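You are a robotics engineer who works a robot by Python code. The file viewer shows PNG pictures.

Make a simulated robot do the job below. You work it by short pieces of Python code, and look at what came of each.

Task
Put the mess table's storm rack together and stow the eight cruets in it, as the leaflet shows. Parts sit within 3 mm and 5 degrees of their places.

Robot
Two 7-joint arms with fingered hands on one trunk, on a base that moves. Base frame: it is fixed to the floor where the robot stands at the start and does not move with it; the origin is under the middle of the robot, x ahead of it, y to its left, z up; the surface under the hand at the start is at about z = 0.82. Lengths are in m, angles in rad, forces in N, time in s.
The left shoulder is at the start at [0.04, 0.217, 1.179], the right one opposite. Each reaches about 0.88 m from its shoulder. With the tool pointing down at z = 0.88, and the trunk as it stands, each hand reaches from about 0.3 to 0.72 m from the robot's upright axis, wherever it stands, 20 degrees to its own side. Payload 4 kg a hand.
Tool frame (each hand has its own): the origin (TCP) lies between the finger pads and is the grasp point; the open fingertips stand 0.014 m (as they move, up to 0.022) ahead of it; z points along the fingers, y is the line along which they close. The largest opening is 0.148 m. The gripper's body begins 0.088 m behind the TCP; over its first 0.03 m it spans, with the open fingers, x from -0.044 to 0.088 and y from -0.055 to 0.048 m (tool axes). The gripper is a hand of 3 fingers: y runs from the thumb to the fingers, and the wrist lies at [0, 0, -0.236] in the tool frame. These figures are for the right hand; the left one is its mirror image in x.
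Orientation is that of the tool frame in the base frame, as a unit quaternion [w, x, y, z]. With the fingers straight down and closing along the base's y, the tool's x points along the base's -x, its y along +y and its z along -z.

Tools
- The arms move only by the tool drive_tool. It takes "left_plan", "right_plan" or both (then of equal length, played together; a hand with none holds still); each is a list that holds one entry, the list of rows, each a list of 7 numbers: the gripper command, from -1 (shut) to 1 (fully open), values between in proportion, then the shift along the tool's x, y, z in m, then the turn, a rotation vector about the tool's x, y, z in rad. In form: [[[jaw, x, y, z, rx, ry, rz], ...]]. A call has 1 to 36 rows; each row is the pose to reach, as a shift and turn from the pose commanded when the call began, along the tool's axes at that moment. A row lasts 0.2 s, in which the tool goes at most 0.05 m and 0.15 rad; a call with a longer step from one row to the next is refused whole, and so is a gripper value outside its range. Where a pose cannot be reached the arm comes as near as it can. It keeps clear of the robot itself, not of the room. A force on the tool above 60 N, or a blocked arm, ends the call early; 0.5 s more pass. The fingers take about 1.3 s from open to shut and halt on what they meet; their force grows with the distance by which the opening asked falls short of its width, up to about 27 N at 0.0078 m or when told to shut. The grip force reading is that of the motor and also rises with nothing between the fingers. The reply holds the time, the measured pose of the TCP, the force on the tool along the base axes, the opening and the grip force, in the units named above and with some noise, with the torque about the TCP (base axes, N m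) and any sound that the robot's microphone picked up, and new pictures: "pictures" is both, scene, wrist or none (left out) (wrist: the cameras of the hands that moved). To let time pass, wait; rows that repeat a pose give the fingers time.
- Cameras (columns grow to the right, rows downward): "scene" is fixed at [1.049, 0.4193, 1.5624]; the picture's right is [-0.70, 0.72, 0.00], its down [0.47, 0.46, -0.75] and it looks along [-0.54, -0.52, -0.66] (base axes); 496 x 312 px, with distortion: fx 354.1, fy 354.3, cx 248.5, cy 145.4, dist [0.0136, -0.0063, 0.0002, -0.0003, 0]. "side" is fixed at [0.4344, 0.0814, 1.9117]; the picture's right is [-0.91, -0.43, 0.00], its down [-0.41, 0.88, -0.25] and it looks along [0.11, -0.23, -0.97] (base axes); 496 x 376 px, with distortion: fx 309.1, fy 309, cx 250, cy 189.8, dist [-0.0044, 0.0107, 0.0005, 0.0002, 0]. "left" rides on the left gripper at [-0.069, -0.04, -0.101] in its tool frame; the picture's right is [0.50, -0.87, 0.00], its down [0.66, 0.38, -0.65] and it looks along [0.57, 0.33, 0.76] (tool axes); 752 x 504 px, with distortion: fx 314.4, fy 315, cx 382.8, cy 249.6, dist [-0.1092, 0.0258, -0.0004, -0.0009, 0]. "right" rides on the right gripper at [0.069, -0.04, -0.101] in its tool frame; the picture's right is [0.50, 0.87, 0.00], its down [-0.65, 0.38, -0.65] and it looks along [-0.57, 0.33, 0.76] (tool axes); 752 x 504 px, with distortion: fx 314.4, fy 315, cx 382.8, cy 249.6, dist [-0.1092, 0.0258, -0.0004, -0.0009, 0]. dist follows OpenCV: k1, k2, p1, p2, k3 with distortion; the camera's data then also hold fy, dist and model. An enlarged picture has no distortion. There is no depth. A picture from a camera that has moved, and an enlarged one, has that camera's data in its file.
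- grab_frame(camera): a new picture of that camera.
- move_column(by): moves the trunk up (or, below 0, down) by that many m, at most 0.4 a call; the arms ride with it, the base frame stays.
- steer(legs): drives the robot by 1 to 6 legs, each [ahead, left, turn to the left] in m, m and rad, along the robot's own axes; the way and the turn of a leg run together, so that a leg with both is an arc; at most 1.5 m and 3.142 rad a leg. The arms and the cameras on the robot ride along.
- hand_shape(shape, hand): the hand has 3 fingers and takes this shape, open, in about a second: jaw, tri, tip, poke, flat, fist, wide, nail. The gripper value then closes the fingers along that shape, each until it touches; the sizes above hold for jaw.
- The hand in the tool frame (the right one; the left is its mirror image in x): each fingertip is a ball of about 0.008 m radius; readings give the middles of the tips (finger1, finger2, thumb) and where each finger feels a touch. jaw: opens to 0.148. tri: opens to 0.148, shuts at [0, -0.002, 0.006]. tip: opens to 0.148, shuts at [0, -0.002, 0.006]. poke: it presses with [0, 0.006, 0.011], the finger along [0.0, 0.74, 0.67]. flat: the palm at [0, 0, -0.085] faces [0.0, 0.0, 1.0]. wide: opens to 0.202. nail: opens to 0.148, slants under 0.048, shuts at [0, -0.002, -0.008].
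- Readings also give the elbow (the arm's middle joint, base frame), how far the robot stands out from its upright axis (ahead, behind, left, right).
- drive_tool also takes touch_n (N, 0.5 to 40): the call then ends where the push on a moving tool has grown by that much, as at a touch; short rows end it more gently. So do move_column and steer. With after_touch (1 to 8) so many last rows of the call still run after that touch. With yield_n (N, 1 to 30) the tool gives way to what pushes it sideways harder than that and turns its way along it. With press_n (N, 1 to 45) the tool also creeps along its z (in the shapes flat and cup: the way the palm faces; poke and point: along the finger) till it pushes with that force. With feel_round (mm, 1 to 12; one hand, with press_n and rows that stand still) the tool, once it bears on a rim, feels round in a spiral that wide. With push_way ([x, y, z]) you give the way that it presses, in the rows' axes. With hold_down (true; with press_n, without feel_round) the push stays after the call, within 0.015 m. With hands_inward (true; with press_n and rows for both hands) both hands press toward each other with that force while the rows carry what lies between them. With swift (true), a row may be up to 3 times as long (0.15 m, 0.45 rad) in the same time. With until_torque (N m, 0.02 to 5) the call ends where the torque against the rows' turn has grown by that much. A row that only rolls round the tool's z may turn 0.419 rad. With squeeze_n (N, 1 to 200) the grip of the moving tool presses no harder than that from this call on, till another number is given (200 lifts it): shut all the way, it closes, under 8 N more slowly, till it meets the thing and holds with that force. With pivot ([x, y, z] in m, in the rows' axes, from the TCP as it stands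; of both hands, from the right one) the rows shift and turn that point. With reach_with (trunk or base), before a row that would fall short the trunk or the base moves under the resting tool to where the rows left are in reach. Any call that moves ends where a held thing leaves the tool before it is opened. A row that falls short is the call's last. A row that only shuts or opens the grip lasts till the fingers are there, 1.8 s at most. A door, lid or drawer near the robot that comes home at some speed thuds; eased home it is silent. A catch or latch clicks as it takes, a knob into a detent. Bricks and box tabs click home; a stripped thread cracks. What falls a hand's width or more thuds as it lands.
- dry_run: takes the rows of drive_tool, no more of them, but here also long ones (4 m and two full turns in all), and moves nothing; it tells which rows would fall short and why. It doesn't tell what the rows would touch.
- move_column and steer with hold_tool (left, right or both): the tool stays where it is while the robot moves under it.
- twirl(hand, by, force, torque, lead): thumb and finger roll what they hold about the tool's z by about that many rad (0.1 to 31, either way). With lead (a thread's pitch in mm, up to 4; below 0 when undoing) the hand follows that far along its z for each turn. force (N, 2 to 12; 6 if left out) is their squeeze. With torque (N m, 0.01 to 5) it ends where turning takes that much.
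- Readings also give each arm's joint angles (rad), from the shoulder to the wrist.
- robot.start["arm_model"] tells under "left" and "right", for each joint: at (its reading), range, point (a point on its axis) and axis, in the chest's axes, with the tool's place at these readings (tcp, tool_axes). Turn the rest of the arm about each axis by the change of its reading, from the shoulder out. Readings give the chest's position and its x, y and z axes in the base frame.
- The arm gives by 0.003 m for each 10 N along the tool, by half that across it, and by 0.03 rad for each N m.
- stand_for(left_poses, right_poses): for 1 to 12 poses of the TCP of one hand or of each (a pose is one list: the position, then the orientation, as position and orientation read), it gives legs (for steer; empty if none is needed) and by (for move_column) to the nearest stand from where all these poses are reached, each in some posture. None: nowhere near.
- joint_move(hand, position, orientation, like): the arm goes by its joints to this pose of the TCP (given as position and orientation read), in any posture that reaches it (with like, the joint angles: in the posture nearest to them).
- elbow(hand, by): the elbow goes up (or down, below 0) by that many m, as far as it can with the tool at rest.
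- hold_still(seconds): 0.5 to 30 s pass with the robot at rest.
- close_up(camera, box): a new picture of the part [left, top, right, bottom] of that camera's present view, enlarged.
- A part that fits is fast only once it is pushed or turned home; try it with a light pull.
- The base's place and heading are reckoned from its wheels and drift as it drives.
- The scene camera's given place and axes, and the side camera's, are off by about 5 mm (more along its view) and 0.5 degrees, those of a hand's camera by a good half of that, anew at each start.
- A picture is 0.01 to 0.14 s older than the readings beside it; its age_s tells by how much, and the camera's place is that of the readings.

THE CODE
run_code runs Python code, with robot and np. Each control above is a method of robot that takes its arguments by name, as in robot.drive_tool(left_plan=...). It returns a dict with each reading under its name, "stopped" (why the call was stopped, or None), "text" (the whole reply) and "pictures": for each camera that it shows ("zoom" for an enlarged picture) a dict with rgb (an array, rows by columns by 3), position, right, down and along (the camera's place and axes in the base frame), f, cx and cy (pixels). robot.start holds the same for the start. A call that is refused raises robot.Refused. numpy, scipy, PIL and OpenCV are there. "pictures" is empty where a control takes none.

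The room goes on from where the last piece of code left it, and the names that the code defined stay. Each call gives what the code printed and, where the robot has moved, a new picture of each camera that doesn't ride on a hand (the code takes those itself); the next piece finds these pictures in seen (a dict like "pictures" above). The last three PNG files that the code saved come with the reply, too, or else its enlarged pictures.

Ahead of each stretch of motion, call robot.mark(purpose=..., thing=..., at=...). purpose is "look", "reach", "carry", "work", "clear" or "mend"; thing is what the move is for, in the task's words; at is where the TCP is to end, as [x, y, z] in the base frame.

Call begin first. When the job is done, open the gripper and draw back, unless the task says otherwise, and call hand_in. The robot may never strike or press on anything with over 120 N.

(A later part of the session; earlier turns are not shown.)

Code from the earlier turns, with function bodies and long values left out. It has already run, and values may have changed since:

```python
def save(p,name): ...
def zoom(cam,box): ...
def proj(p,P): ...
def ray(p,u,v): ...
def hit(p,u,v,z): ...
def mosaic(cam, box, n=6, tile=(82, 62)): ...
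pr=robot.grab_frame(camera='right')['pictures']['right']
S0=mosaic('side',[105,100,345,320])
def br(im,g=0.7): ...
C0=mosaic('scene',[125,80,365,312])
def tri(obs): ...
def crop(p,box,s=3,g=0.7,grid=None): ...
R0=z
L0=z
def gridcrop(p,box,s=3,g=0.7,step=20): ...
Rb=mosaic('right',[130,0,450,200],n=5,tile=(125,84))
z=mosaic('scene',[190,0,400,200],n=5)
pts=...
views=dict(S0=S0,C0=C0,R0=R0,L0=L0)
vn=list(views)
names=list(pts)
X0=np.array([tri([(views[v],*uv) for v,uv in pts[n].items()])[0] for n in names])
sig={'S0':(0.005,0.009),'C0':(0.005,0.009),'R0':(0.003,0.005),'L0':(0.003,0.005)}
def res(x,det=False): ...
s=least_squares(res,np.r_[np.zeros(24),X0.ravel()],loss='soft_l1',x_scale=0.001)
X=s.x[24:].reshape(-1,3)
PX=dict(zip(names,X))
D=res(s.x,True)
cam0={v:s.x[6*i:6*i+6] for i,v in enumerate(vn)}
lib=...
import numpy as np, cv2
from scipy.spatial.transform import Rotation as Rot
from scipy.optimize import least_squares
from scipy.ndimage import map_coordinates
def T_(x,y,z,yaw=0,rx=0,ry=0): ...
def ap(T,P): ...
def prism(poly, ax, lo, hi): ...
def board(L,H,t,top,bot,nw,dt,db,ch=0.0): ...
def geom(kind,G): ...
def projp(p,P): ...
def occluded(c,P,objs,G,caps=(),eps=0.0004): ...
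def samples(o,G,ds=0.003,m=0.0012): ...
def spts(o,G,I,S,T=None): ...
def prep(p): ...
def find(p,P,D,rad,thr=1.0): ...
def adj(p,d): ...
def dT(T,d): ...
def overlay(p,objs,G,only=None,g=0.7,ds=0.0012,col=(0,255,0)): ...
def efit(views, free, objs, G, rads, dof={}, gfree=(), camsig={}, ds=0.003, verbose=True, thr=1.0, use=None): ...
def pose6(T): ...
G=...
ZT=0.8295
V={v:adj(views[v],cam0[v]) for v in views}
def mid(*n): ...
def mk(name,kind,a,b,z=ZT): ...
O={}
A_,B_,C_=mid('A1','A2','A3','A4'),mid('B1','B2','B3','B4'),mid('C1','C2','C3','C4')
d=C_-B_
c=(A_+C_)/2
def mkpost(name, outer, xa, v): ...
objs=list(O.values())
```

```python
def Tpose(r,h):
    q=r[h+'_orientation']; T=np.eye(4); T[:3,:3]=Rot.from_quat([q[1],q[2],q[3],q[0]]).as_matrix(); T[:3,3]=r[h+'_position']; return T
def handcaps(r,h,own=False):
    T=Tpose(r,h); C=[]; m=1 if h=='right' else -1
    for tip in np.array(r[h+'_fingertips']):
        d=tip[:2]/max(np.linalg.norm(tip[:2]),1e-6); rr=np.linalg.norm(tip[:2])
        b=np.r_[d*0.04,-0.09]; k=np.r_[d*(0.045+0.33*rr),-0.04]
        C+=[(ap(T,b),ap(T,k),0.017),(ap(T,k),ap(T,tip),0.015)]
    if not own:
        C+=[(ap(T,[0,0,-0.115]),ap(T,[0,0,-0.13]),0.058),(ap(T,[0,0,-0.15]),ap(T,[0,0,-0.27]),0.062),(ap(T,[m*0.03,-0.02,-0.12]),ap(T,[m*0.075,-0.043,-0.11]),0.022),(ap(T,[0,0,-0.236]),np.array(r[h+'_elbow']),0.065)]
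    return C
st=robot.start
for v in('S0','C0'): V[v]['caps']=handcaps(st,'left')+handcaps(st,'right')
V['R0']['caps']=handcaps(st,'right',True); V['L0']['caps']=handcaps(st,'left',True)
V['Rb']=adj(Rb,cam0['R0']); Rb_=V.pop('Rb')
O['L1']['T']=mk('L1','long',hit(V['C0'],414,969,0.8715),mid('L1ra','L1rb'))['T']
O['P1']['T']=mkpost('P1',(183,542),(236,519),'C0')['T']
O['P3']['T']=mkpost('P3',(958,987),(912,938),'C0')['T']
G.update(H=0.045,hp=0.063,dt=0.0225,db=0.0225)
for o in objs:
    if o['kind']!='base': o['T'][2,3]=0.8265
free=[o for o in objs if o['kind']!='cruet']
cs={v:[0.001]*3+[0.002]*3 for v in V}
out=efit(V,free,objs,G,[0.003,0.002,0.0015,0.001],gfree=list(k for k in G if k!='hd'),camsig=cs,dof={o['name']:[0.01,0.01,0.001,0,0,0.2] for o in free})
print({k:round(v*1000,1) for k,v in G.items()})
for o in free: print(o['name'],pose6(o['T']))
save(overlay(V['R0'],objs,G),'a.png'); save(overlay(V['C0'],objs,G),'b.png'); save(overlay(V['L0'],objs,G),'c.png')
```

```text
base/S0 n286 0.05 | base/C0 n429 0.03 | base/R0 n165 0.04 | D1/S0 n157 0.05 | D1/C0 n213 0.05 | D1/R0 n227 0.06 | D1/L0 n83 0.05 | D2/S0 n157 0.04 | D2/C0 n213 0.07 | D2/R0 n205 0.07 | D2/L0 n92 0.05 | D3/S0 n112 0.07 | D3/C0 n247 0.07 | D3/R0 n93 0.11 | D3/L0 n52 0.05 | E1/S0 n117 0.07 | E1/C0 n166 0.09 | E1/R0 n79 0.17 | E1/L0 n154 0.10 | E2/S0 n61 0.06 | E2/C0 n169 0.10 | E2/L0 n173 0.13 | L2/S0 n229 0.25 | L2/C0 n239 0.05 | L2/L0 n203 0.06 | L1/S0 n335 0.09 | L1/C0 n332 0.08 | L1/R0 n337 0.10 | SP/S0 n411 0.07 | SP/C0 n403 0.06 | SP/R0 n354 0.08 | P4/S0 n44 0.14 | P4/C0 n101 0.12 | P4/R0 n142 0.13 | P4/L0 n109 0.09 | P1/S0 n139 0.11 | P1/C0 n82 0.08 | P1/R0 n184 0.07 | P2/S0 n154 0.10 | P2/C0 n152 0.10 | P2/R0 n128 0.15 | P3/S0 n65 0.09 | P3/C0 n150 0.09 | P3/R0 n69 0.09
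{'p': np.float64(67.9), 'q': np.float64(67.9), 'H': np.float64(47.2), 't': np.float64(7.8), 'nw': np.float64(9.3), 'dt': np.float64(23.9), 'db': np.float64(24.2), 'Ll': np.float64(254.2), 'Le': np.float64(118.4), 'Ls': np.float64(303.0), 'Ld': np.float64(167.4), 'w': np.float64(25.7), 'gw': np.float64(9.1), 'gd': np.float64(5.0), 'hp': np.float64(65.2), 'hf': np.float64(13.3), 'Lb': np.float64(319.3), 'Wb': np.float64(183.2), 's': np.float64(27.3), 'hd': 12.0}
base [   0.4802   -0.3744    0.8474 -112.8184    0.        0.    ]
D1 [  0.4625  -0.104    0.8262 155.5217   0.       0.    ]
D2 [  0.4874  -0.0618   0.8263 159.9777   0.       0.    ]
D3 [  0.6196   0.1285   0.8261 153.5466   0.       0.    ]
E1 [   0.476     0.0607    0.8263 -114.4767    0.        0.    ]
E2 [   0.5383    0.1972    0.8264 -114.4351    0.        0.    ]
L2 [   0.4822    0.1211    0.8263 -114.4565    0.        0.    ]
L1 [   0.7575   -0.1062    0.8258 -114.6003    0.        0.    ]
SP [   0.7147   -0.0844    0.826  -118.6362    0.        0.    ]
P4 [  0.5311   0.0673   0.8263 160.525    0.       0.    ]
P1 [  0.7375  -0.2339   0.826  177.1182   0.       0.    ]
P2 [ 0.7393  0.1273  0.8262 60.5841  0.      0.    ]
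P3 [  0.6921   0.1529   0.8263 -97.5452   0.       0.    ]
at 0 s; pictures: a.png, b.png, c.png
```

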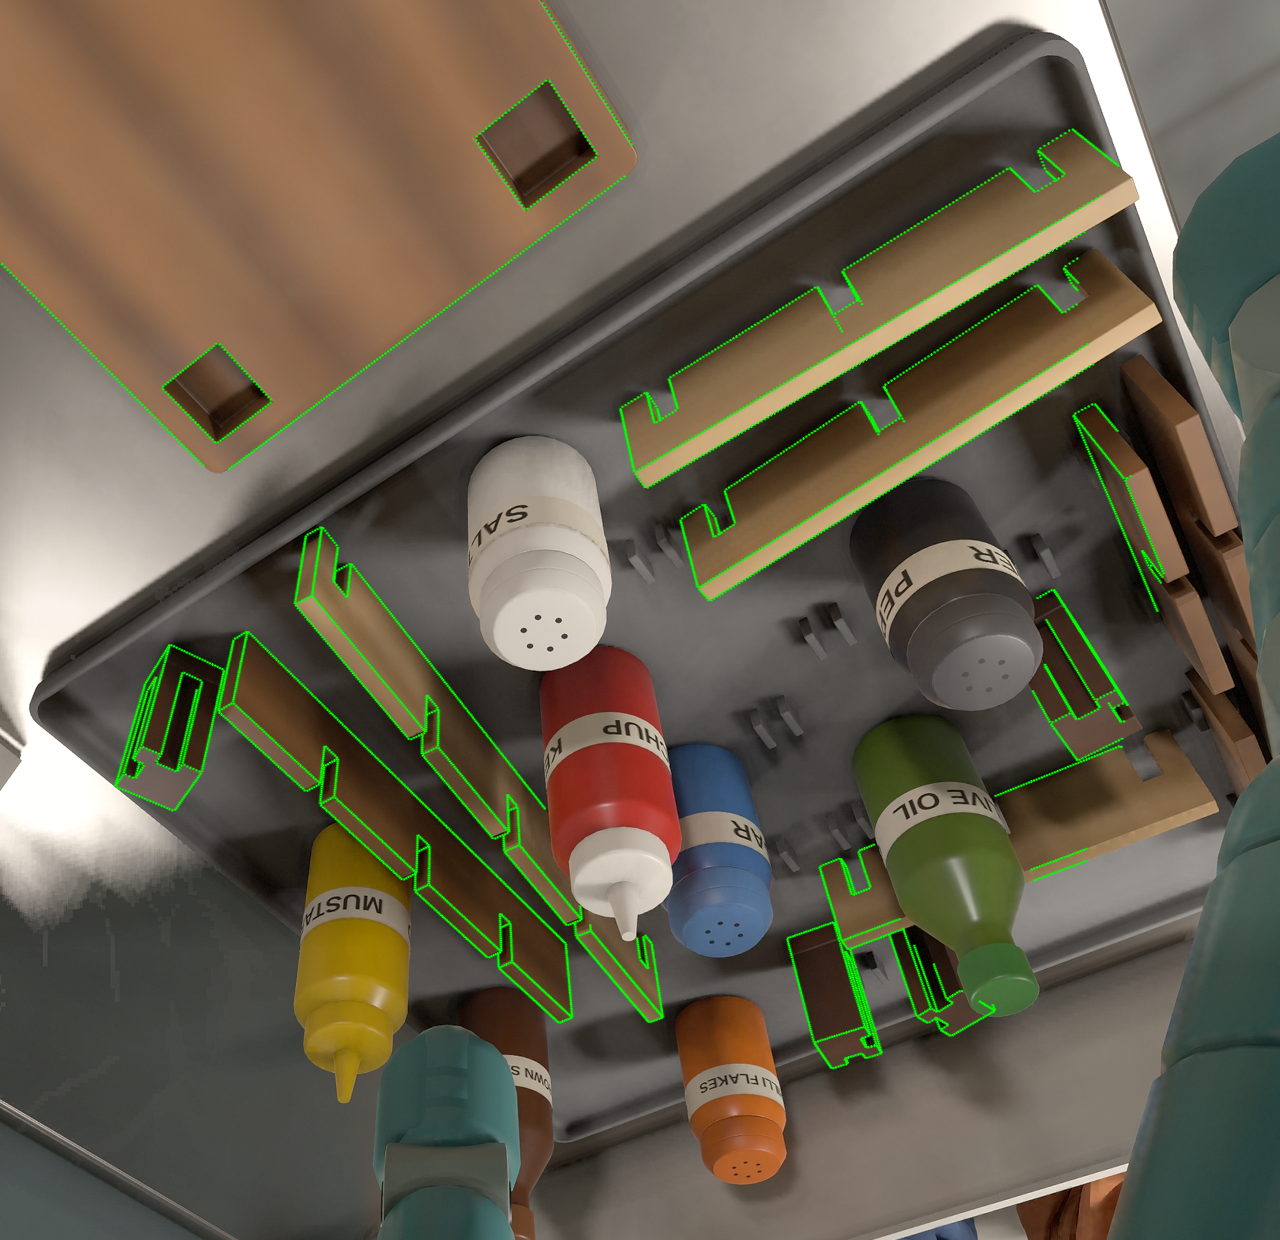

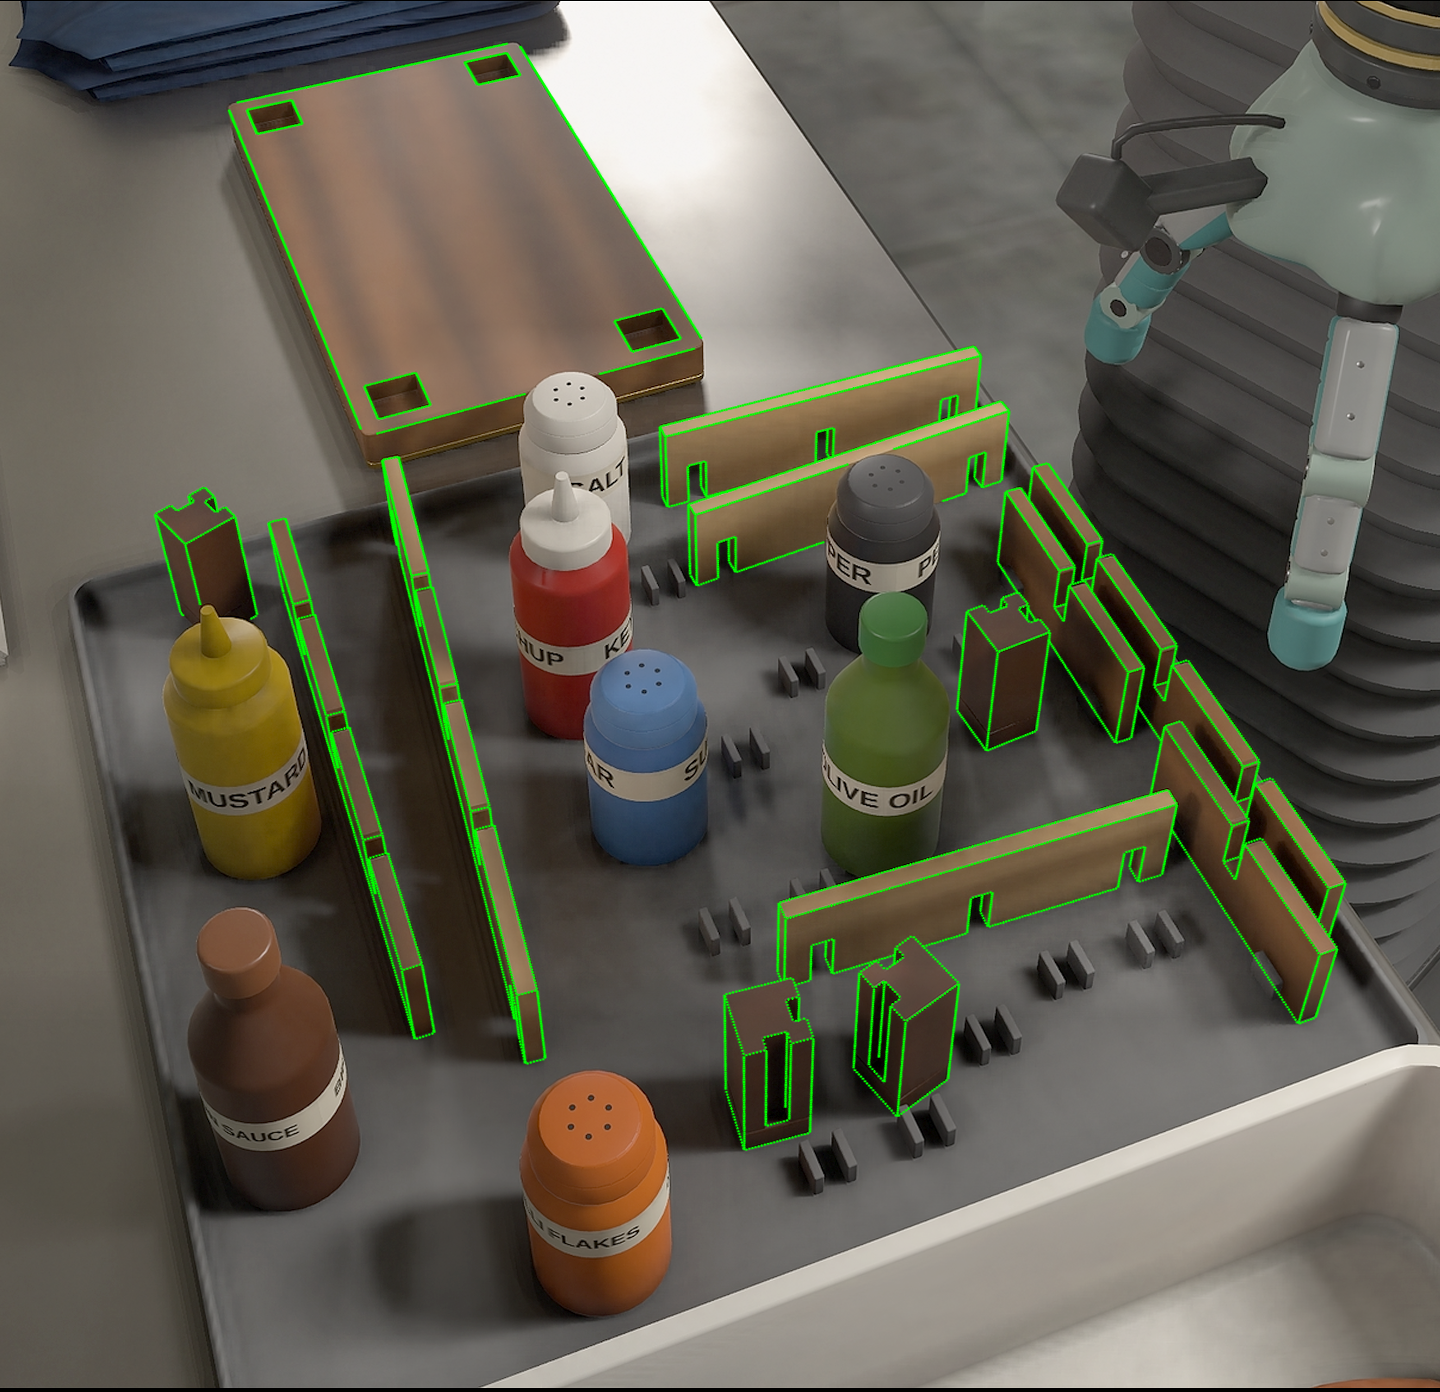

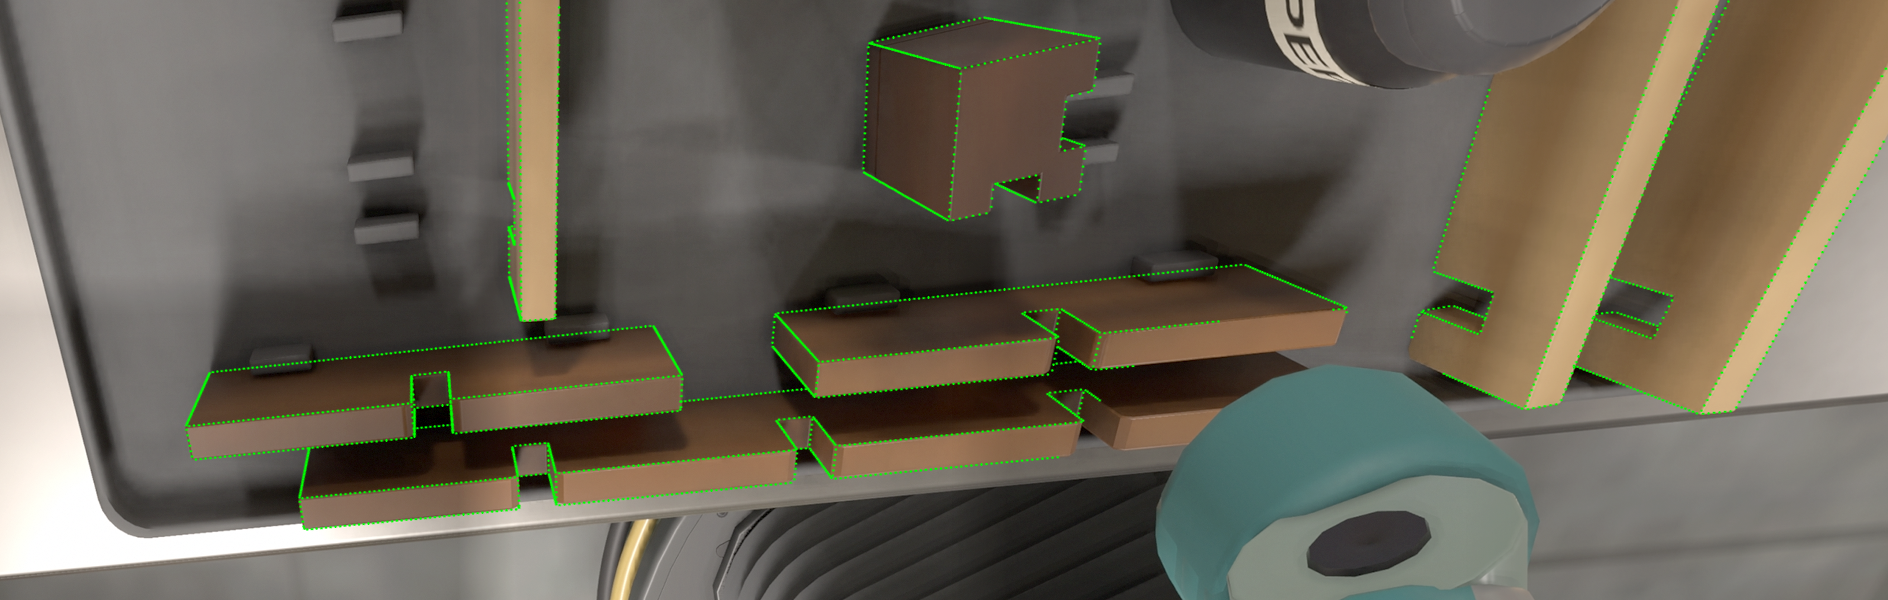

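```python
lib2=r'''
AM=robot.start['arm_model']
def fk(h,q,jac=False):
    m=AM[h]; R=np.eye(3); t=np.zeros(3); ax=[]; pt=[]
    for i in range(7):
        a=np.array(m['axis'][i]); a=a/np.linalg.norm(a); p=np.array(m['point'][i])
        ax.append(R@a); pt.append(R@p+t)
        Ri=cv2.Rodrigues(a*(q[i]-m['at'][i]))[0]; t=R@(p-Ri@p)+t; R=R@Ri
    P=R@np.array(m['tcp'])+t; RR=R@np.array(m['tool_axes']).T
    if not jac: return P,RR,np.array(pt)
    ax=np.array(ax); pt=np.array(pt)
    return P,RR,np.vstack([np.cross(ax,P-pt).T,ax.T]),pt
def ik(h,P,R,q0,n=60,null=0.15):
    rg=np.array(AM[h]['range']); q=np.array(q0,float); mid_=rg.mean(1); hw=(rg[:,1]-rg[:,0])/2
    for it in range(n):
        p,r,J,pt=fk(h,q,True); e=np.r_[P-p,0.3*Rot.from_matrix(R@r.T).as_rotvec()]; J[3:]*=0.3
        Jp=J.T@np.linalg.inv(J@J.T+1e-4*np.eye(6)); g=-((q-mid_)/hw)**5*null*(it<n-10)
        dq=Jp@e+(np.eye(7)-Jp@J)@g; dq*=min(1,0.3/max(1e-9,np.abs(dq).max())); q=np.clip(q+dq,rg[:,0]+0.02,rg[:,1]-0.02)
    p,r,J,pt=fk(h,q,True); J[3:]*=0.3
    return q,np.linalg.norm(np.r_[P-p,0.3*Rot.from_matrix(R@r.T).as_rotvec()]),np.minimum(q-rg[:,0],rg[:,1]-q),np.linalg.svd(J)[1][-1],pt
def down(yaw):  # yaw 0: start orientation (tool y along base y)
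    return Rot.from_euler('z',yaw).as_matrix()@np.diag([-1.,1,-1])
def Tdown(P,yaw):
    T=np.eye(4); T[:3,:3]=down(yaw); T[:3,3]=P; return T
def quat(R):
    q=Rot.from_matrix(R).as_quat(); return [q[3],q[0],q[1],q[2]]
'''
exec(lib2)
th=np.radians(-24.5); U=np.array([np.cos(th),np.sin(th)]); Vv=np.array([-np.sin(th),np.cos(th)])
tg={k:O[k]['T'][:3,3].copy() for k in ['P1','P2','P3','P4','L1','L2','E2','D1','brown','chilli','must']}
for k in tg: tg[k][2]=0.92
for k,(sx,sy) in dict(sA=(-1,1),sB=(-1,-1),sC=(1,-1),sD=(1,1)).items(): tg[k]=ap(O['base']['T'],[sx*0.136,sy*0.068,0.06])
for k in tg: print(k,tg[k],'u,v',tg[k][:2]@U,tg[k][:2]@Vv)
sh=np.array(AM['right']['point'][1]); 
for qq in ([2,0.8,-1.5,0.035,0,0,0],[2,0.8,-1.5,0.6,0,0,0],[2,0.8,-1.5,1.0,0,0,0],[2,0.8,-1.5,2.0,0,0,0],[2,0.8,-1.5,2.51,0,0,0]):
    pt=fk('right',qq)[2]; print(qq[3],np.linalg.norm(pt[5]-pt[1]))
print(robot.stand_for(right_poses=[[*tg[k],*quat(down(0.3))] for k in ['P1','P2','L2','E2','D1','brown','chilli','must','sA','sB','sC','sD']])['text'])
```

```text
P1 [ 0.7375 -0.2339  0.92  ] u,v 0.7681024237794268 0.09304983246441846
P2 [0.7393 0.1273 0.92  ] u,v 0.6199598495549424 0.42247211258899636
P3 [0.6921 0.1529 0.92  ] u,v 0.5663975156067953 0.4261242460392662
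P4 [0.5311 0.0673 0.92  ] u,v 0.455333200230494 0.28147778599511925
L1 [ 0.7575 -0.1062  0.92  ] u,v 0.7333322573567981 0.21753406872225428
L2 [0.4822 0.1211 0.92  ] u,v 0.38852391439821615 0.31016998761997305
E2 [0.5383 0.1972 0.92  ] u,v 0.4080209490423354 0.40264938266111416
D1 [ 0.4625 -0.104   0.92  ] u,v 0.4639932604335809 0.09715438675379136
brown [0.8754 0.0127 0.92  ] u,v 0.7912790874009574 0.3745526167173511
chilli [0.8209 0.1235 0.92  ] u,v 0.695790649189211 0.45275566586225735
must [ 0.7972 -0.1155  0.92  ] u,v 0.7733247315667793 0.22546470026569437
sA [ 0.5956 -0.2754  0.9074] u,v 0.6562043968063432 -0.003587227229114607
sB [ 0.4703 -0.2226  0.9074] u,v 0.520262967008218 -0.007578175041523114
sC [ 0.3648 -0.4734  0.9074] u,v 0.5282448626330349 -0.2794610346377738
sD [ 0.4901 -0.5261  0.9074] u,v 0.6641862924311603 -0.2754700868253652
0.035 0.643942026438498
0.6 0.6325556135554613
1.0 0.5945645778673858
2.0 0.4047241023183586
2.51 0.26994375899885803
legs: [[0.225, 0.15, 0.0], [0.0, 0.0, 0.524]]
by: -0.3
at 0 s; pictures: scene, side
```

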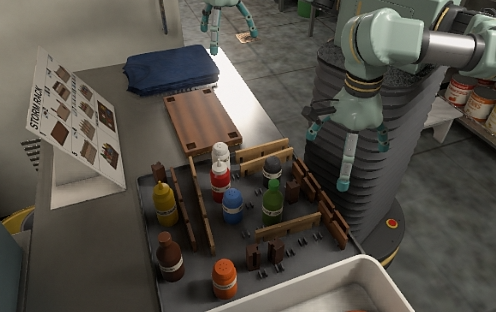

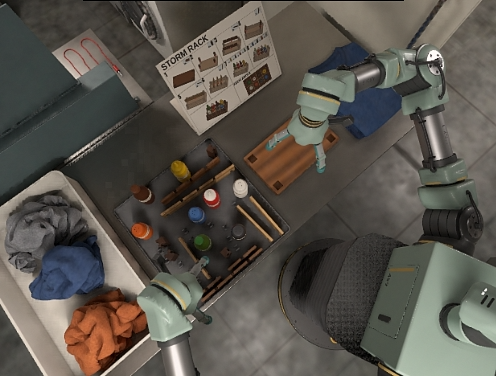

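```python
a=robot.grab_frame(camera='side')['pictures']['side']; b=robot.grab_frame(camera='scene')['pictures']['scene']
save(br(mosaic('side',[0,120,496,376],n=3,tile=(165,125))),'a.png'); save(br(mosaic('scene',[200,0,496,312],n=3,tile=(165,104))),'b.png')
```

```text
at 0 s; pictures: a.png, b.png
```

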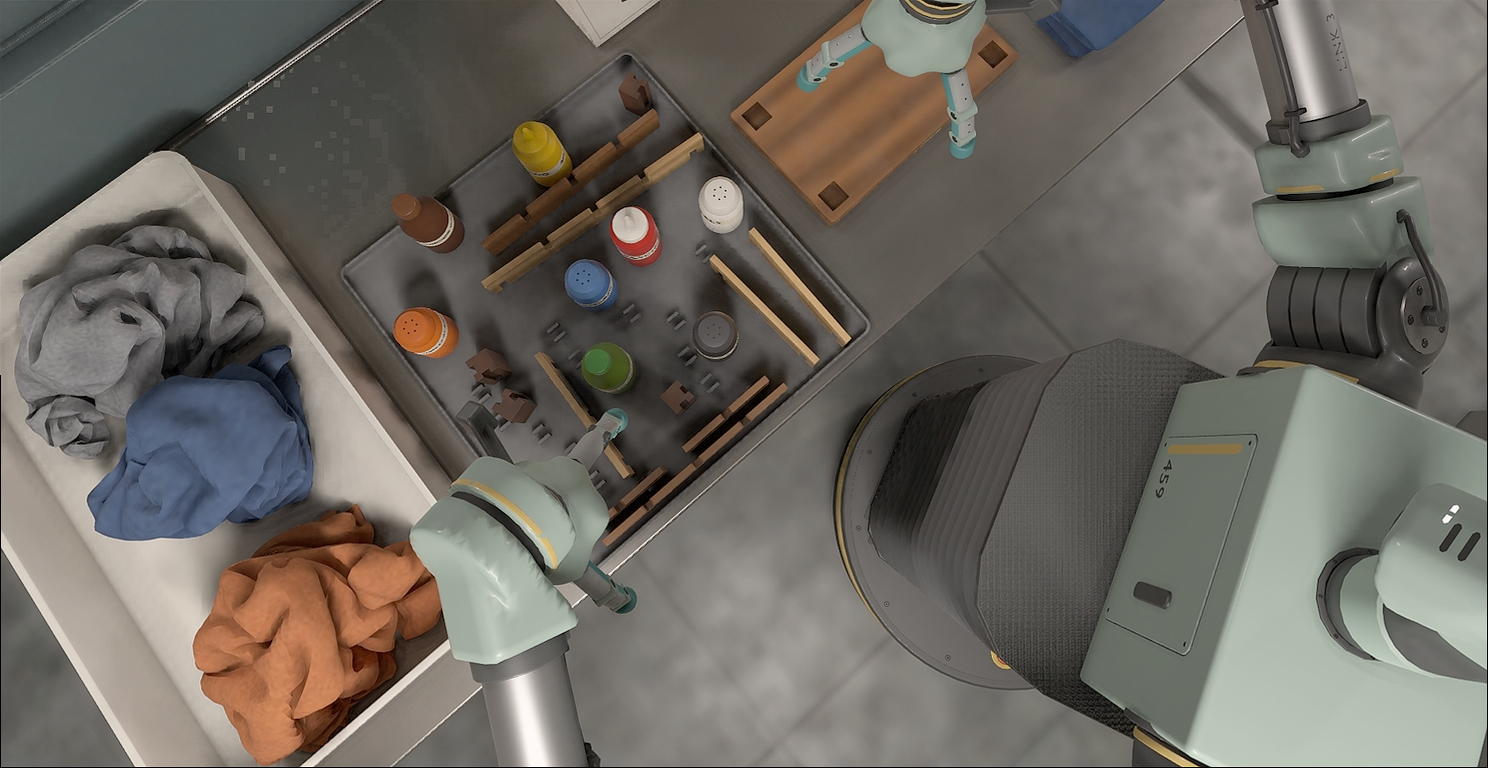

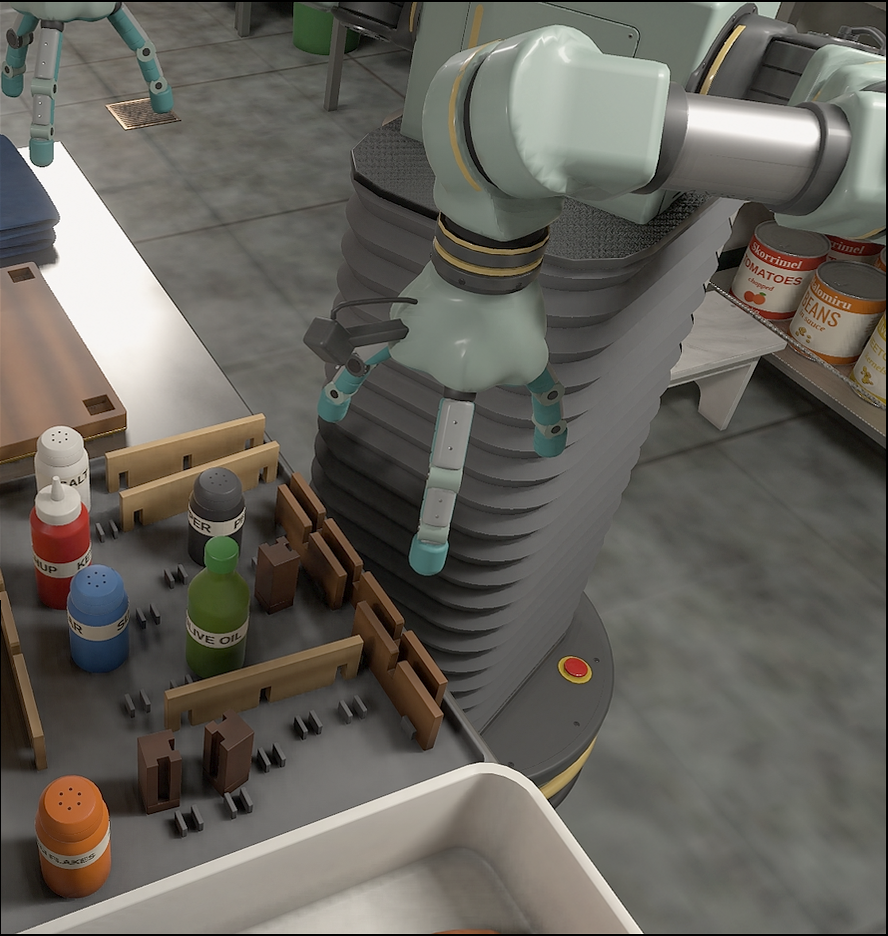

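```python
q0=np.array(st['right_joint angles'])
def evalstand(u,v,hd,dz=0,show=False,yaws=(0,)):
    c=np.r_[u*U+v*Vv,1.1785+dz]; Rc=Rot.from_euler('z',hd).as_matrix(); worst=[]
    for k,P in tg.items():
        for yw in yaws:
            q,e,mg,sv,pt=ik('right',Rc.T@(P-c),Rc.T@down(hd+yw),q0)
            worst.append((e,mg[:6].min(),sv,q[3]))
            if show: print(k,q.round(2),round(e,4),round(mg[:6].min(),2),round(sv,3),'elbow',pt[3].round(2),'wr',pt[5].round(2))
    w=np.array(worst); return w[:,0].max(),w[:,1].min(),w[:,2].min(),w[:,3].min(),w[:,3].max()
for hd in (10,20,30,40):
    for v in (0.12,0.17,0.22):
        print(hd,v,np.round(evalstand(0.07,v,np.radians(hd)),3))
evalstand(0.07,0.18,np.radians(25),show=True)
```

```text
10 0.12 [0.053 0.02  0.009 0.055 2.475]
10 0.17 [0.029 0.02  0.    0.055 2.493]
10 0.22 [0.042 0.02  0.009 0.099 2.493]
20 0.12 [0.046 0.02  0.005 0.055 2.493]
20 0.17 [0.073 0.02  0.026 0.459 2.493]
20 0.22 [0.087 0.02  0.057 0.812 2.493]
30 0.12 [0.095 0.02  0.038 0.596 2.493]
30 0.17 [0.12  0.02  0.064 0.899 2.493]
30 0.22 [0.127 0.02  0.079 1.087 2.493]
40 0.12 [0.143 0.02  0.068 0.939 2.493]
40 0.17 [0.156 0.02  0.082 1.13  2.493]
40 0.22 [0.145 0.02  0.076 1.107 2.493]
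P1 [ 1.52  1.45 -1.59  1.51 -2.14  1.81  1.07] 0.0 0.72 0.104 elbow [ 0.11 -0.57 -0.  ] wr [ 0.39 -0.59 -0.02]
P2 [ 1.64  0.72 -1.78  1.53 -2.02  1.7   1.85] 0.0 0.79 0.107 elbow [ 0.33 -0.44  0.02] wr [ 0.54 -0.26 -0.02]
P3 [ 1.63  0.7  -1.75  1.69 -2.06  1.71  2.03] 0.0 0.8 0.116 elbow [ 0.33 -0.43  0.02] wr [ 0.51 -0.22 -0.02]
P4 [ 1.48  0.97 -1.57  2.42 -2.26  1.9   2.42] 0.0 0.09 0.129 elbow [ 0.27 -0.5  -0.02] wr [ 0.33 -0.23 -0.02]
L1 [ 1.61  1.21 -1.71  1.57 -2.11  1.77  1.38] 0.0 0.76 0.111 elbow [ 0.19 -0.55  0.  ] wr [ 0.46 -0.48 -0.02]
L2 [ 1.42  0.73 -1.49  2.48 -2.33  2.02  2.65] 0.0 0.03 0.128 elbow [ 0.32 -0.44 -0.04] wr [ 0.31 -0.16 -0.02]
E2 [ 1.53  0.58 -1.6   2.14 -2.23  1.87  2.54] 0.0 0.38 0.136 elbow [ 0.36 -0.39 -0.01] wr [ 0.39 -0.11 -0.02]
D1 [ 1.16  1.69 -1.34  2.49 -2.25  1.76  2.07] 0.1003 0.02 0.108 elbow [ 0.02 -0.58  0.01] wr [ 0.23 -0.4  -0.03]
brown [ 1.6   0.67 -1.8   0.79 -1.94  1.74  1.14] 0.0 0.75 0.055 elbow [ 0.34 -0.42  0.01] wr [ 0.62 -0.42 -0.02]
chilli [ 1.63  0.59 -1.8   1.07 -1.95  1.71  1.51] 0.0 0.76 0.077 elbow [ 0.35 -0.39  0.01] wr [ 0.61 -0.3  -0.02]
must [ 1.63  1.14 -1.75  1.36 -2.06  1.76  1.24] 0.0 0.8 0.098 elbow [ 0.22 -0.53  0.01] wr [ 0.49 -0.51 -0.02]
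sA [ 1.15  1.85 -1.4   1.99 -2.02  1.56  1.26] 0.0 0.52 0.113 elbow [-0.03 -0.58  0.04] wr [ 0.24 -0.57 -0.04]
sB [ 1.12  2.06 -1.5   2.49 -2.12  1.44  1.62] 0.0 0.03 0.102 elbow [-0.1  -0.55  0.07] wr [ 0.15 -0.46 -0.04]
sC [ 1.23  2.49 -1.78  1.85 -1.78  1.31  0.5 ] 0.0 0.08 0.103 elbow [-0.22 -0.46  0.08] wr [-0.05 -0.65 -0.04]
sD [ 1.27  2.13 -1.68  1.4  -1.77  1.47  0.37] 0.0 0.43 0.093 elbow [-0.13 -0.54  0.05] wr [ 0.04 -0.75 -0.04]
at 0 s; pictures: none, as the robot has not moved
```

```python
rs_=[robot.grab_frame(camera='right') for i in range(6)]
for r in rs_: print(r.get('time'),r.get('right_position'),r.get('right_orientation'),r.get('robot x, y, heading'),r['pictures']['right']['position'],r['pictures']['right']['along'])
print(rs_[0].keys()); print(rs_[0]['text'])
def fixcam(p,v):  # apply the found pose of a fixed camera
    q=dict(p)
    for k in('position','right','down','along'): q[k]=V[v][k]
    return q
a=fixcam(robot.grab_frame(camera='side')['pictures']['side'],'S0'); b=fixcam(robot.grab_frame(camera='scene')['pictures']['scene'],'C0')
for z in (0.93,0.96,0.99,1.02): print(z,[np.round([hit(c,*uv,z)[:2]@Vv],3) for c,uv in ((a,(100,235)),(b,(300,282)))])
for k in ['sB','D1','L2','E2','P4']: tg[k][2]=0.87
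tg['E1']=O['E1']['T'][:3,3]+[0,0,0.04]
for k in ['brown','chilli','must']: tg.pop(k)
for dz in (0,0.05,0.1):
  for hd,u,v in ((0,0.055,0.235),(0,0.055,0.2),(-9,0.07,0.25),(-9,0.07,0.22)):
    print(dz,hd,u,v,np.round(evalstand(u,v,np.radians(hd),dz),3))
evalstand(0.055,0.225,0,0.05,show=True)
```

```text
None None None None [ 0.3805 -0.3049  1.2553] [ 0.5662  0.3275 -0.7564]
None None None None [ 0.3805 -0.3049  1.2553] [ 0.5662  0.3275 -0.7564]
None None None None [ 0.3805 -0.3049  1.2553] [ 0.5662  0.3275 -0.7564]
None None None None [ 0.3805 -0.3049  1.2553] [ 0.5662  0.3275 -0.7564]
None None None None [ 0.3805 -0.3049  1.2553] [ 0.5662  0.3275 -0.7564]
None None None None [ 0.3805 -0.3049  1.2553] [ 0.5662  0.3275 -0.7564]
dict_keys(['stopped', 'text', 'taken', 'pictures'])
taken
0.93 [array([0.55]), array([0.541])]
0.96 [array([0.541]), array([0.554])]
0.99 [array([0.532]), array([0.567])]
1.02 [array([0.523]), array([0.58])]
0 0 0.055 0.235 [0.    0.115 0.073 1.005 2.398]
0 0 0.055 0.2 [0.    0.141 0.067 0.945 2.372]
0 -9 0.07 0.25 [0.    0.169 0.062 0.875 2.345]
0 -9 0.07 0.22 [0.    0.19  0.06  0.848 2.323]
0.05 0 0.055 0.235 [0.    0.174 0.07  0.971 2.34 ]
0.05 0 0.055 0.2 [0.    0.199 0.065 0.909 2.314]
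0.05 -9 0.07 0.25 [0.    0.225 0.059 0.836 2.288]
0.05 -9 0.07 0.22 [0.    0.246 0.057 0.808 2.267]
0.1 0 0.055 0.235 [0.    0.198 0.063 0.9   2.255]
0.1 0 0.055 0.2 [0.    0.232 0.059 0.832 2.231]
0.1 -9 0.07 0.25 [0.    0.189 0.052 0.751 2.205]
0.1 -9 0.07 0.22 [0.    0.213 0.049 0.719 2.186]
P1 [ 1.52  0.75 -1.76  0.97 -1.96  1.63  1.29] 0.0 0.8 0.069 elbow [ 0.32 -0.44 -0.02] wr [ 0.59 -0.42 -0.07]
P2 [ 1.53  0.16 -1.79  1.04 -1.97  1.63  1.96] 0.0 0.56 0.075 elbow [ 0.4  -0.25 -0.02] wr [ 0.6  -0.05 -0.07]
P3 [ 1.54  0.19 -1.77  1.29 -2.03  1.63  2.18] 0.0 0.6 0.093 elbow [ 0.4  -0.26 -0.02] wr [ 0.55 -0.03 -0.07]
P4 [ 1.3   0.57 -1.66  2.07 -2.44  1.78  2.54] 0.0 0.43 0.131 elbow [ 0.35 -0.39 -0.09] wr [ 0.39 -0.11 -0.12]
L1 [ 1.53  0.56 -1.78  1.05 -1.96  1.62  1.56] 0.0 0.78 0.075 elbow [ 0.36 -0.39 -0.02] wr [ 0.61 -0.29 -0.07]
L2 [ 1.24  0.42 -1.64  2.16 -2.55  1.91  2.7 ] 0.0 0.31 0.135 elbow [ 0.36 -0.34 -0.11] wr [ 0.34 -0.06 -0.12]
E2 [ 1.32  0.21 -1.67  1.83 -2.41  1.79  2.65] 0.0 0.46 0.129 elbow [ 0.39 -0.26 -0.09] wr [ 0.4   0.02 -0.12]
D1 [ 1.15  1.13 -1.57  2.33 -2.48  1.71  2.28] 0.0 0.18 0.117 elbow [ 0.2  -0.53 -0.07] wr [ 0.32 -0.29 -0.12]
sA [ 1.43  1.2  -1.66  1.62 -2.12  1.62  1.53] 0.0 0.75 0.111 elbow [ 0.19 -0.54 -0.02] wr [ 0.45 -0.46 -0.09]
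sB [ 1.11  1.4  -1.51  2.14 -2.3   1.54  1.9 ] 0.0 0.37 0.117 elbow [ 0.12 -0.57 -0.04] wr [ 0.33 -0.4  -0.12]
sC [ 1.13  1.82 -1.57  1.65 -1.87  1.35  1.  ] 0.0 0.74 0.1 elbow [-0.02 -0.58  0.03] wr [ 0.22 -0.66 -0.09]
sD [ 1.31  1.44 -1.59  1.04 -1.92  1.57  0.7 ] 0.0 0.94 0.074 elbow [ 0.11 -0.57 -0.02] wr [ 0.35 -0.71 -0.09]
E1 [ 1.21  0.61 -1.63  2.26 -2.57  1.89  2.63] 0.0 0.25 0.129 elbow [ 0.33 -0.4  -0.11] wr [ 0.33 -0.12 -0.13]
at 0 s; pictures: none, as the robot has not moved
```

```python
print([round(float(hit(V['S0'],*uv,0.824)[:2]@U),4) for uv in [(1440,524),(1115,790),(600,1262)]])
V0=dict(V); O0={k:o['T'].copy() for k,o in O.items()}
robot.mark(purpose='reach',thing='corner post',at=[0.593,-0.083,1.154])
r=robot.steer(legs=[[0.141,0.183,0.0]]); print(r['text']); last=r
```

```text
[0.359, 0.3676, 0.3593]
time: 2.5
left_position: [0.6906, 0.3786, 1.0926]
left_orientation: [-0.001, 0.0, 1.0, 0.001]
left_ft_force: [-0.5, 0.2, -0.1]
left_ft_torque: [0.02, 0.02, 0.03]
left_grip_width: 0.148
left_gripper_force: 0.0
left_shape: jaw
left_fingertips: [[-0.0708, 0.0404, 0.0065], [0.071, 0.0412, 0.006], [-0.0002, -0.0822, 0.0052]]
left_joint angles: [1.93, 0.567, -1.691, 1.438, -1.986, 2.075, -1.403]
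left_elbow: [0.4871, 0.571, 1.2909]
right_position: [0.5879, -0.0808, 1.1535]
right_orientation: [-0.001, 0.0, 1.0, 0.0]
right_ft_force: [0.4, 0.5, -0.1]
right_ft_torque: [-0.03, -0.02, 0.0]
right_grip_width: 0.1479
right_gripper_force: 0.1
right_shape: jaw
right_fingertips: [[0.0705, 0.0406, 0.0058], [-0.0706, 0.0418, 0.0059], [-0.0004, -0.0819, 0.0067]]
right_joint angles: [2.063, 0.843, -1.581, 1.772, -2.039, 2.34, 1.686]
right_elbow: [0.4127, -0.2852, 1.3061]
trunk travel left (down, up): [-0.35, 0.156]
robot x, y, heading: [0.1385, 0.185, 0.0]
stands out: [0.644, 0.276, 0.458, 0.538]
chest position: [0.1461, 0.1826, 1.1783]
chest axes: [[1.0, -0.001, -0.0042], [0.001, 1.0, 0.0009], [0.0042, -0.0009, 1.0]]
at 3 s; pictures: scene, side
```

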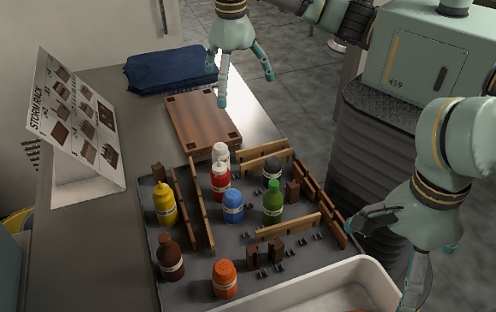

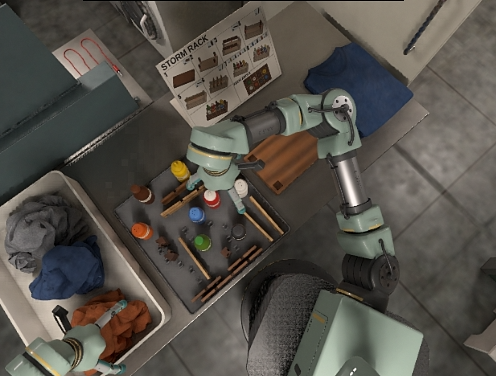

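```python
g=robot.grab_frame(camera='right')['pictures']['right']
for rr,pp in ((st,pr),(last,g)):
    T=Tpose(rr,'right'); print(pp['position'],np.linalg.inv(T)@np.r_[pp['position'],1],T[:3,:3].T@pp['along'],T[:3,:3].T@pp['right'],T[:3,:3].T@pp['down'])
print(repr(last['right_position']),repr(last['right_orientation']),g['position'].tolist(),g['along'].tolist())
print(g['position']-pr['position'])
def view(cam,n=3,box=None,r=None):
    W,H={'side':(496,376),'scene':(496,312)}.get(cam,(752,504))
    box=box or [0,0,W,H]; tile=(int(W/n),int(H/n))
    return mosaic(cam,[int(b) for b in box],n=n,tile=tile)
R1=view('right',2); R1['caps']=handcaps(last,'right',True)
save(overlay(R1,objs,G),'a.png')
```

```text
[ 0.3805 -0.3049  1.2553] [ 0.07   -0.0401 -0.1012  1.    ] [-0.5677  0.3275  0.7553] [ 0.4999  0.8661 -0.    ] [-0.6542  0.3776 -0.6554]
[ 0.5202 -0.1218  1.2541] [ 0.0679 -0.041  -0.1005  1.    ] [-0.5674  0.328   0.7552] [ 0.4994  0.8664 -0.001 ] [-0.6547  0.3765 -0.6554]
[0.5879, -0.0808, 1.1535] [-0.001, 0.0, 1.0, 0.0] [0.5202, -0.1218, 1.2541] [0.5659, 0.328, -0.7563]
[ 0.1397  0.1831 -0.0012]
at 3 s; pictures: a.png
```

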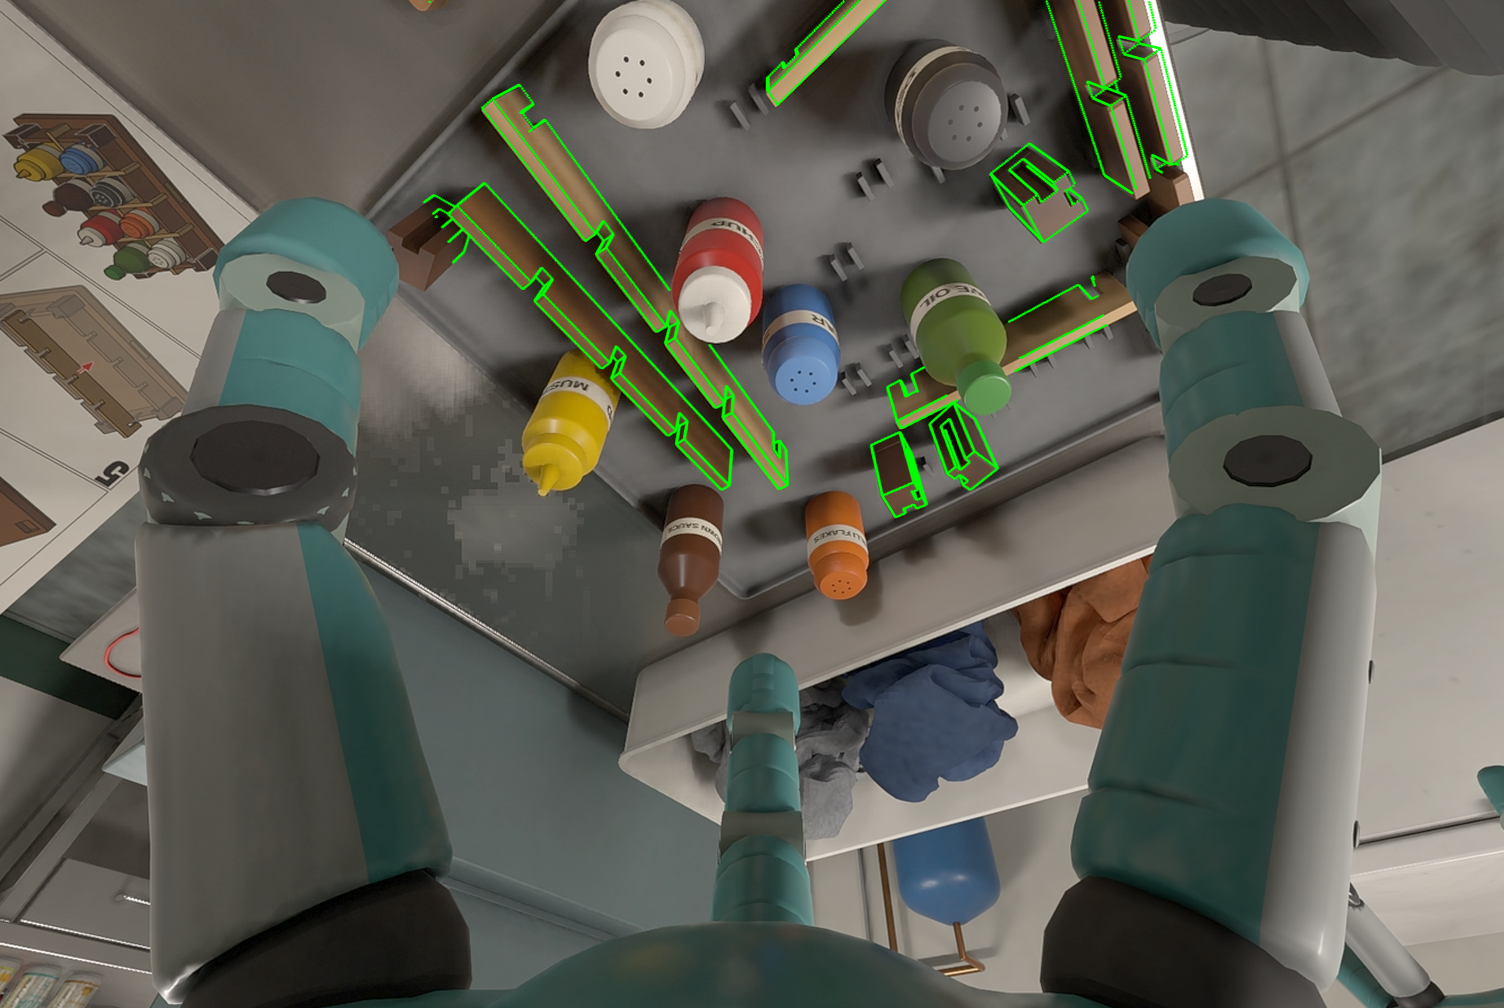

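```python
lib3=r'''
def camT(p):
    T=np.eye(4); M=np.stack([p['right'],p['down'],p['along']],1); T[:3,:3]=Rot.from_matrix(M).as_matrix(); T[:3,3]=p['position']; return T
def withT(p,T):
    prep(p); q=dict(p); q['position']=T[:3,3].copy(); q['right'],q['down'],q['along']=T[:3,0].copy(),T[:3,1].copy(),T[:3,2].copy(); return q
_a=np.arccos(0.7553); _r=np.array([0.5,0.8660254,0]); _al=np.array([-0.8660254*np.sin(_a),0.5*np.sin(_a),np.cos(_a)])
MN=np.eye(4); MN[:3,:3]=np.stack([_r,np.cross(_al,_r),_al],1); MN[:3,3]=[0.0693,-0.04,-0.101]
inv=np.linalg.inv
def tool():
    return camT(robot.grab_frame(camera='right')['pictures']['right'])@inv(MN)
def yawof(T): return np.arctan2(-T[0,1],T[1,1])
def tp(T):
    y=yawof(T); t=Rot.from_matrix(T[:3,:3]@down(y).T).as_rotvec(); return np.r_[T[:3,3],np.degrees([y,t[0],t[1]])]
def jawv(w): return float(np.clip(-1+2*w/0.148,-1,1))
def path(T0,T1,via=(),blend=0.04,vmax=0.045,wmax=0.14,rot=(0,1),dyaw=None,ease=True):
    W=[T0[:3,3]]+[np.array(v,float) for v in via]+[T1[:3,3]]; P=[W[0]]
    for i in range(1,len(W)-1):
        a,b,c=W[i-1],W[i],W[i+1]; la=np.linalg.norm(b-a); lc=np.linalg.norm(c-b)
        p0=b+(a-b)/la*min(blend,la*0.5); p1=b+(c-b)/lc*min(blend,lc*0.5)
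        P+=[(1-t)**2*p0+2*t*(1-t)*b+t*t*p1 for t in np.linspace(0,1,12)]
    P=np.array(P+[W[-1]]); s=np.r_[0,np.cumsum(np.linalg.norm(np.diff(P,axis=0),axis=1)+1e-9)]; L=s[-1]
    f=np.linspace(0,1,600); Q=np.stack([np.interp(f*L,s,P[:,k]) for k in range(3)],1)
    y0=yawof(T0); y1=yawof(T1); dy=(y1-y0+np.pi)%(2*np.pi)-np.pi if dyaw is None else dyaw+((y1-y0-dyaw+np.pi)%(2*np.pi)-np.pi)
    t0=Rot.from_matrix(T0[:3,:3]@down(y0).T).as_rotvec(); t1=Rot.from_matrix(T1[:3,:3]@down(y1).T).as_rotvec()
    a=np.clip((f-rot[0])/(rot[1]-rot[0]),0,1); ang=np.hypot(dy,np.linalg.norm(t1-t0))
    c=np.r_[0,np.cumsum(np.maximum(np.diff(f)*L/vmax,np.diff(a)*ang/wmax)+1e-9)]; Ct=c[-1]
    if ease and Ct>1.2:
        n=int(np.ceil(Ct+1.3)); w=np.ones(n); w[0]=0.55; w[-1]=0.3; w[-2]=min(w[-2],0.75)
        while Ct/w.sum()>1.0: w=np.r_[w[:1],1,w[1:]]
    else: w=np.ones(max(1,int(np.ceil(Ct))))
    out=[]
    for ci in np.cumsum(w)/w.sum()*Ct:
        fi=np.interp(ci,c,f); ai=np.clip((fi-rot[0])/(rot[1]-rot[0]),0,1); T=np.eye(4)
        T[:3,3]=[np.interp(fi,f,Q[:,k]) for k in range(3)]
        T[:3,:3]=Rot.from_rotvec(t0+(t1-t0)*ai).as_matrix()@down(y0+dy*ai); out.append(T)
    return out
def rows(T0,Ts,jaw):
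    J=np.broadcast_to(jaw,(len(Ts),)); R=[]
    for T,j in zip(Ts,J):
        D=inv(T0)@T; R.append([float(j),*map(float,D[:3,3]),*map(float,Rot.from_matrix(D[:3,:3]).as_rotvec())])
    return R
ST=dict(jaw=1.0,last=None)
def drive(T0,Ts,jaw=None,quiet=False,**kw):
    jaw=ST['jaw'] if jaw is None else jaw
    R=rows(T0,Ts,jaw); r=robot.drive_tool(right_plan=[R],**kw); ST['jaw']=R[-1][0]; ST['last']=r; T=tool(); ST['T']=T
    if not quiet: rep(r,T,Ts[-1],len(R))
    return r
def rep(r,T,Tg,n):
    print(f"t={r['time']} n={n} stop={r['stopped']} tool={tp(T)} err={np.round((T[:3,3]-Tg[:3,3])*1000,1)} {np.round(np.degrees(Rot.from_matrix(T[:3,:3]@Tg[:3,:3].T).as_rotvec()),2)} F={r['right_ft_force']} M={r['right_ft_torque']} w={r['right_grip_width']} gf={r['right_gripper_force']}")
    ex=[l for l in r['text'].split('\n') if not l.startswith(('left_','time','right_position','right_orient','right_ft','right_grip','right_shape','right_fingertips','right_joint','right_elbow','trunk','robot x','stands','chest'))]
    if ex: print('  ',ex)
    print('   q',r['right_joint angles'],'tips',r['right_fingertips'])
def dry(T0,Ts,jaw=0):
    print(robot.dry_run(right_plan=[rows(T0,Ts,jaw)])['text'])
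'''
exec(lib3); ST['last']=last
# localize hand camera views in the model world
HV=[]
wood=[o for o in objs if o['kind']!='cruet']
def loccam(p,use,rads=(0.003,0.0015,0.001),verbose=True):
    vv={'h':p}; o=efit(vv,[],objs,G,rads,camsig={'h':[0.004]*3+[0.01]*3},use=use,verbose=verbose); return vv['h'],np.array([v[1] for v in o.values()])
R1=view('right',3,[180,0,640,300]); R1['caps']=handcaps(last,'right',True)
p,sd=loccam(R1,wood); print(sd)
def d6(T): return np.r_[T[:3,3]*1000,np.degrees(Rot.from_matrix(T[:3,:3]).as_rotvec())]
print(d6(inv(camT(R1))@camT(p)), d6(inv(camT(R0))@camT(V['R0'])))
HV.append((camT(R1),camT(p)))
T0=tool(); print(tp(T0))
def postgrasp(o,k,depth=0.012):
    yaw=np.radians(pose6(o['T'])[3]+90*k); T=Tdown(ap(o['T'],[0,0,G['hp']-depth+0.006]),yaw); T[:3,3]+=T[:3,1]*0.003; return T
Tg=postgrasp(O['P1'],-1); Tp=Tg.copy(); Tp[2,3]+=0.065
Ts=path(T0,Tp,via=[Tp[:3,3]+[0,0,0.08]],rot=(0,0.85)); print(len(Ts),tp(Tg)); dry(T0,Ts+[Tg])
for uv in [(565,212),(850,0)]: print(hit(V['S0'],*uv,0.824)[:2]@U,hit(V['S0'],*uv,0.824)[:2]@Vv)
print(tri([(a,155.5,65.5),(b,15,123)]),tri([(a,259,-4.5),(b,39,46)]))
```

```text
D2/h n54 0.05 | D3/h n125 0.06 | E1/h n124 0.14 | L2/h n87 0.14 | L1/h n334 0.10 | SP/h n390 0.07 | P4/h n148 0.15 | P1/h n45 0.14 | P2/h n130 0.10 | P3/h n150 0.13
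[0.0003 0.0004 0.0002 0.0008 0.0008 0.0003]
[ 1.565   0.1257 -0.9172  0.127  -0.0736 -0.0959] [ 0.3387 -0.4563  0.0911  0.1093 -0.0872 -0.0106]
[ 0.5893 -0.0818  1.153  -0.0416  0.0547  0.1406]
14 [ 0.7345 -0.2337  0.8852 87.1182  0.      0.    ]
every row is in reach
right fingertips at the last pose, as now bent (base frame): [[0.689, -0.301, 0.881], [0.697, -0.16, 0.881], [0.816, -0.237, 0.881]]
0.8650329954752425 0.08324147266130773
0.8624450369927726 -0.15167210387900093
(array([ 0.9642, -0.3486,  1.0946]), [np.float64(10.5), np.float64(10.5)]) (array([ 0.7816, -0.7241,  1.0841]), [np.float64(0.0), np.float64(0.0)])
at 3 s; pictures: scene, side, 154_zoom.png, 155_zoom.png, 156_zoom.png
```

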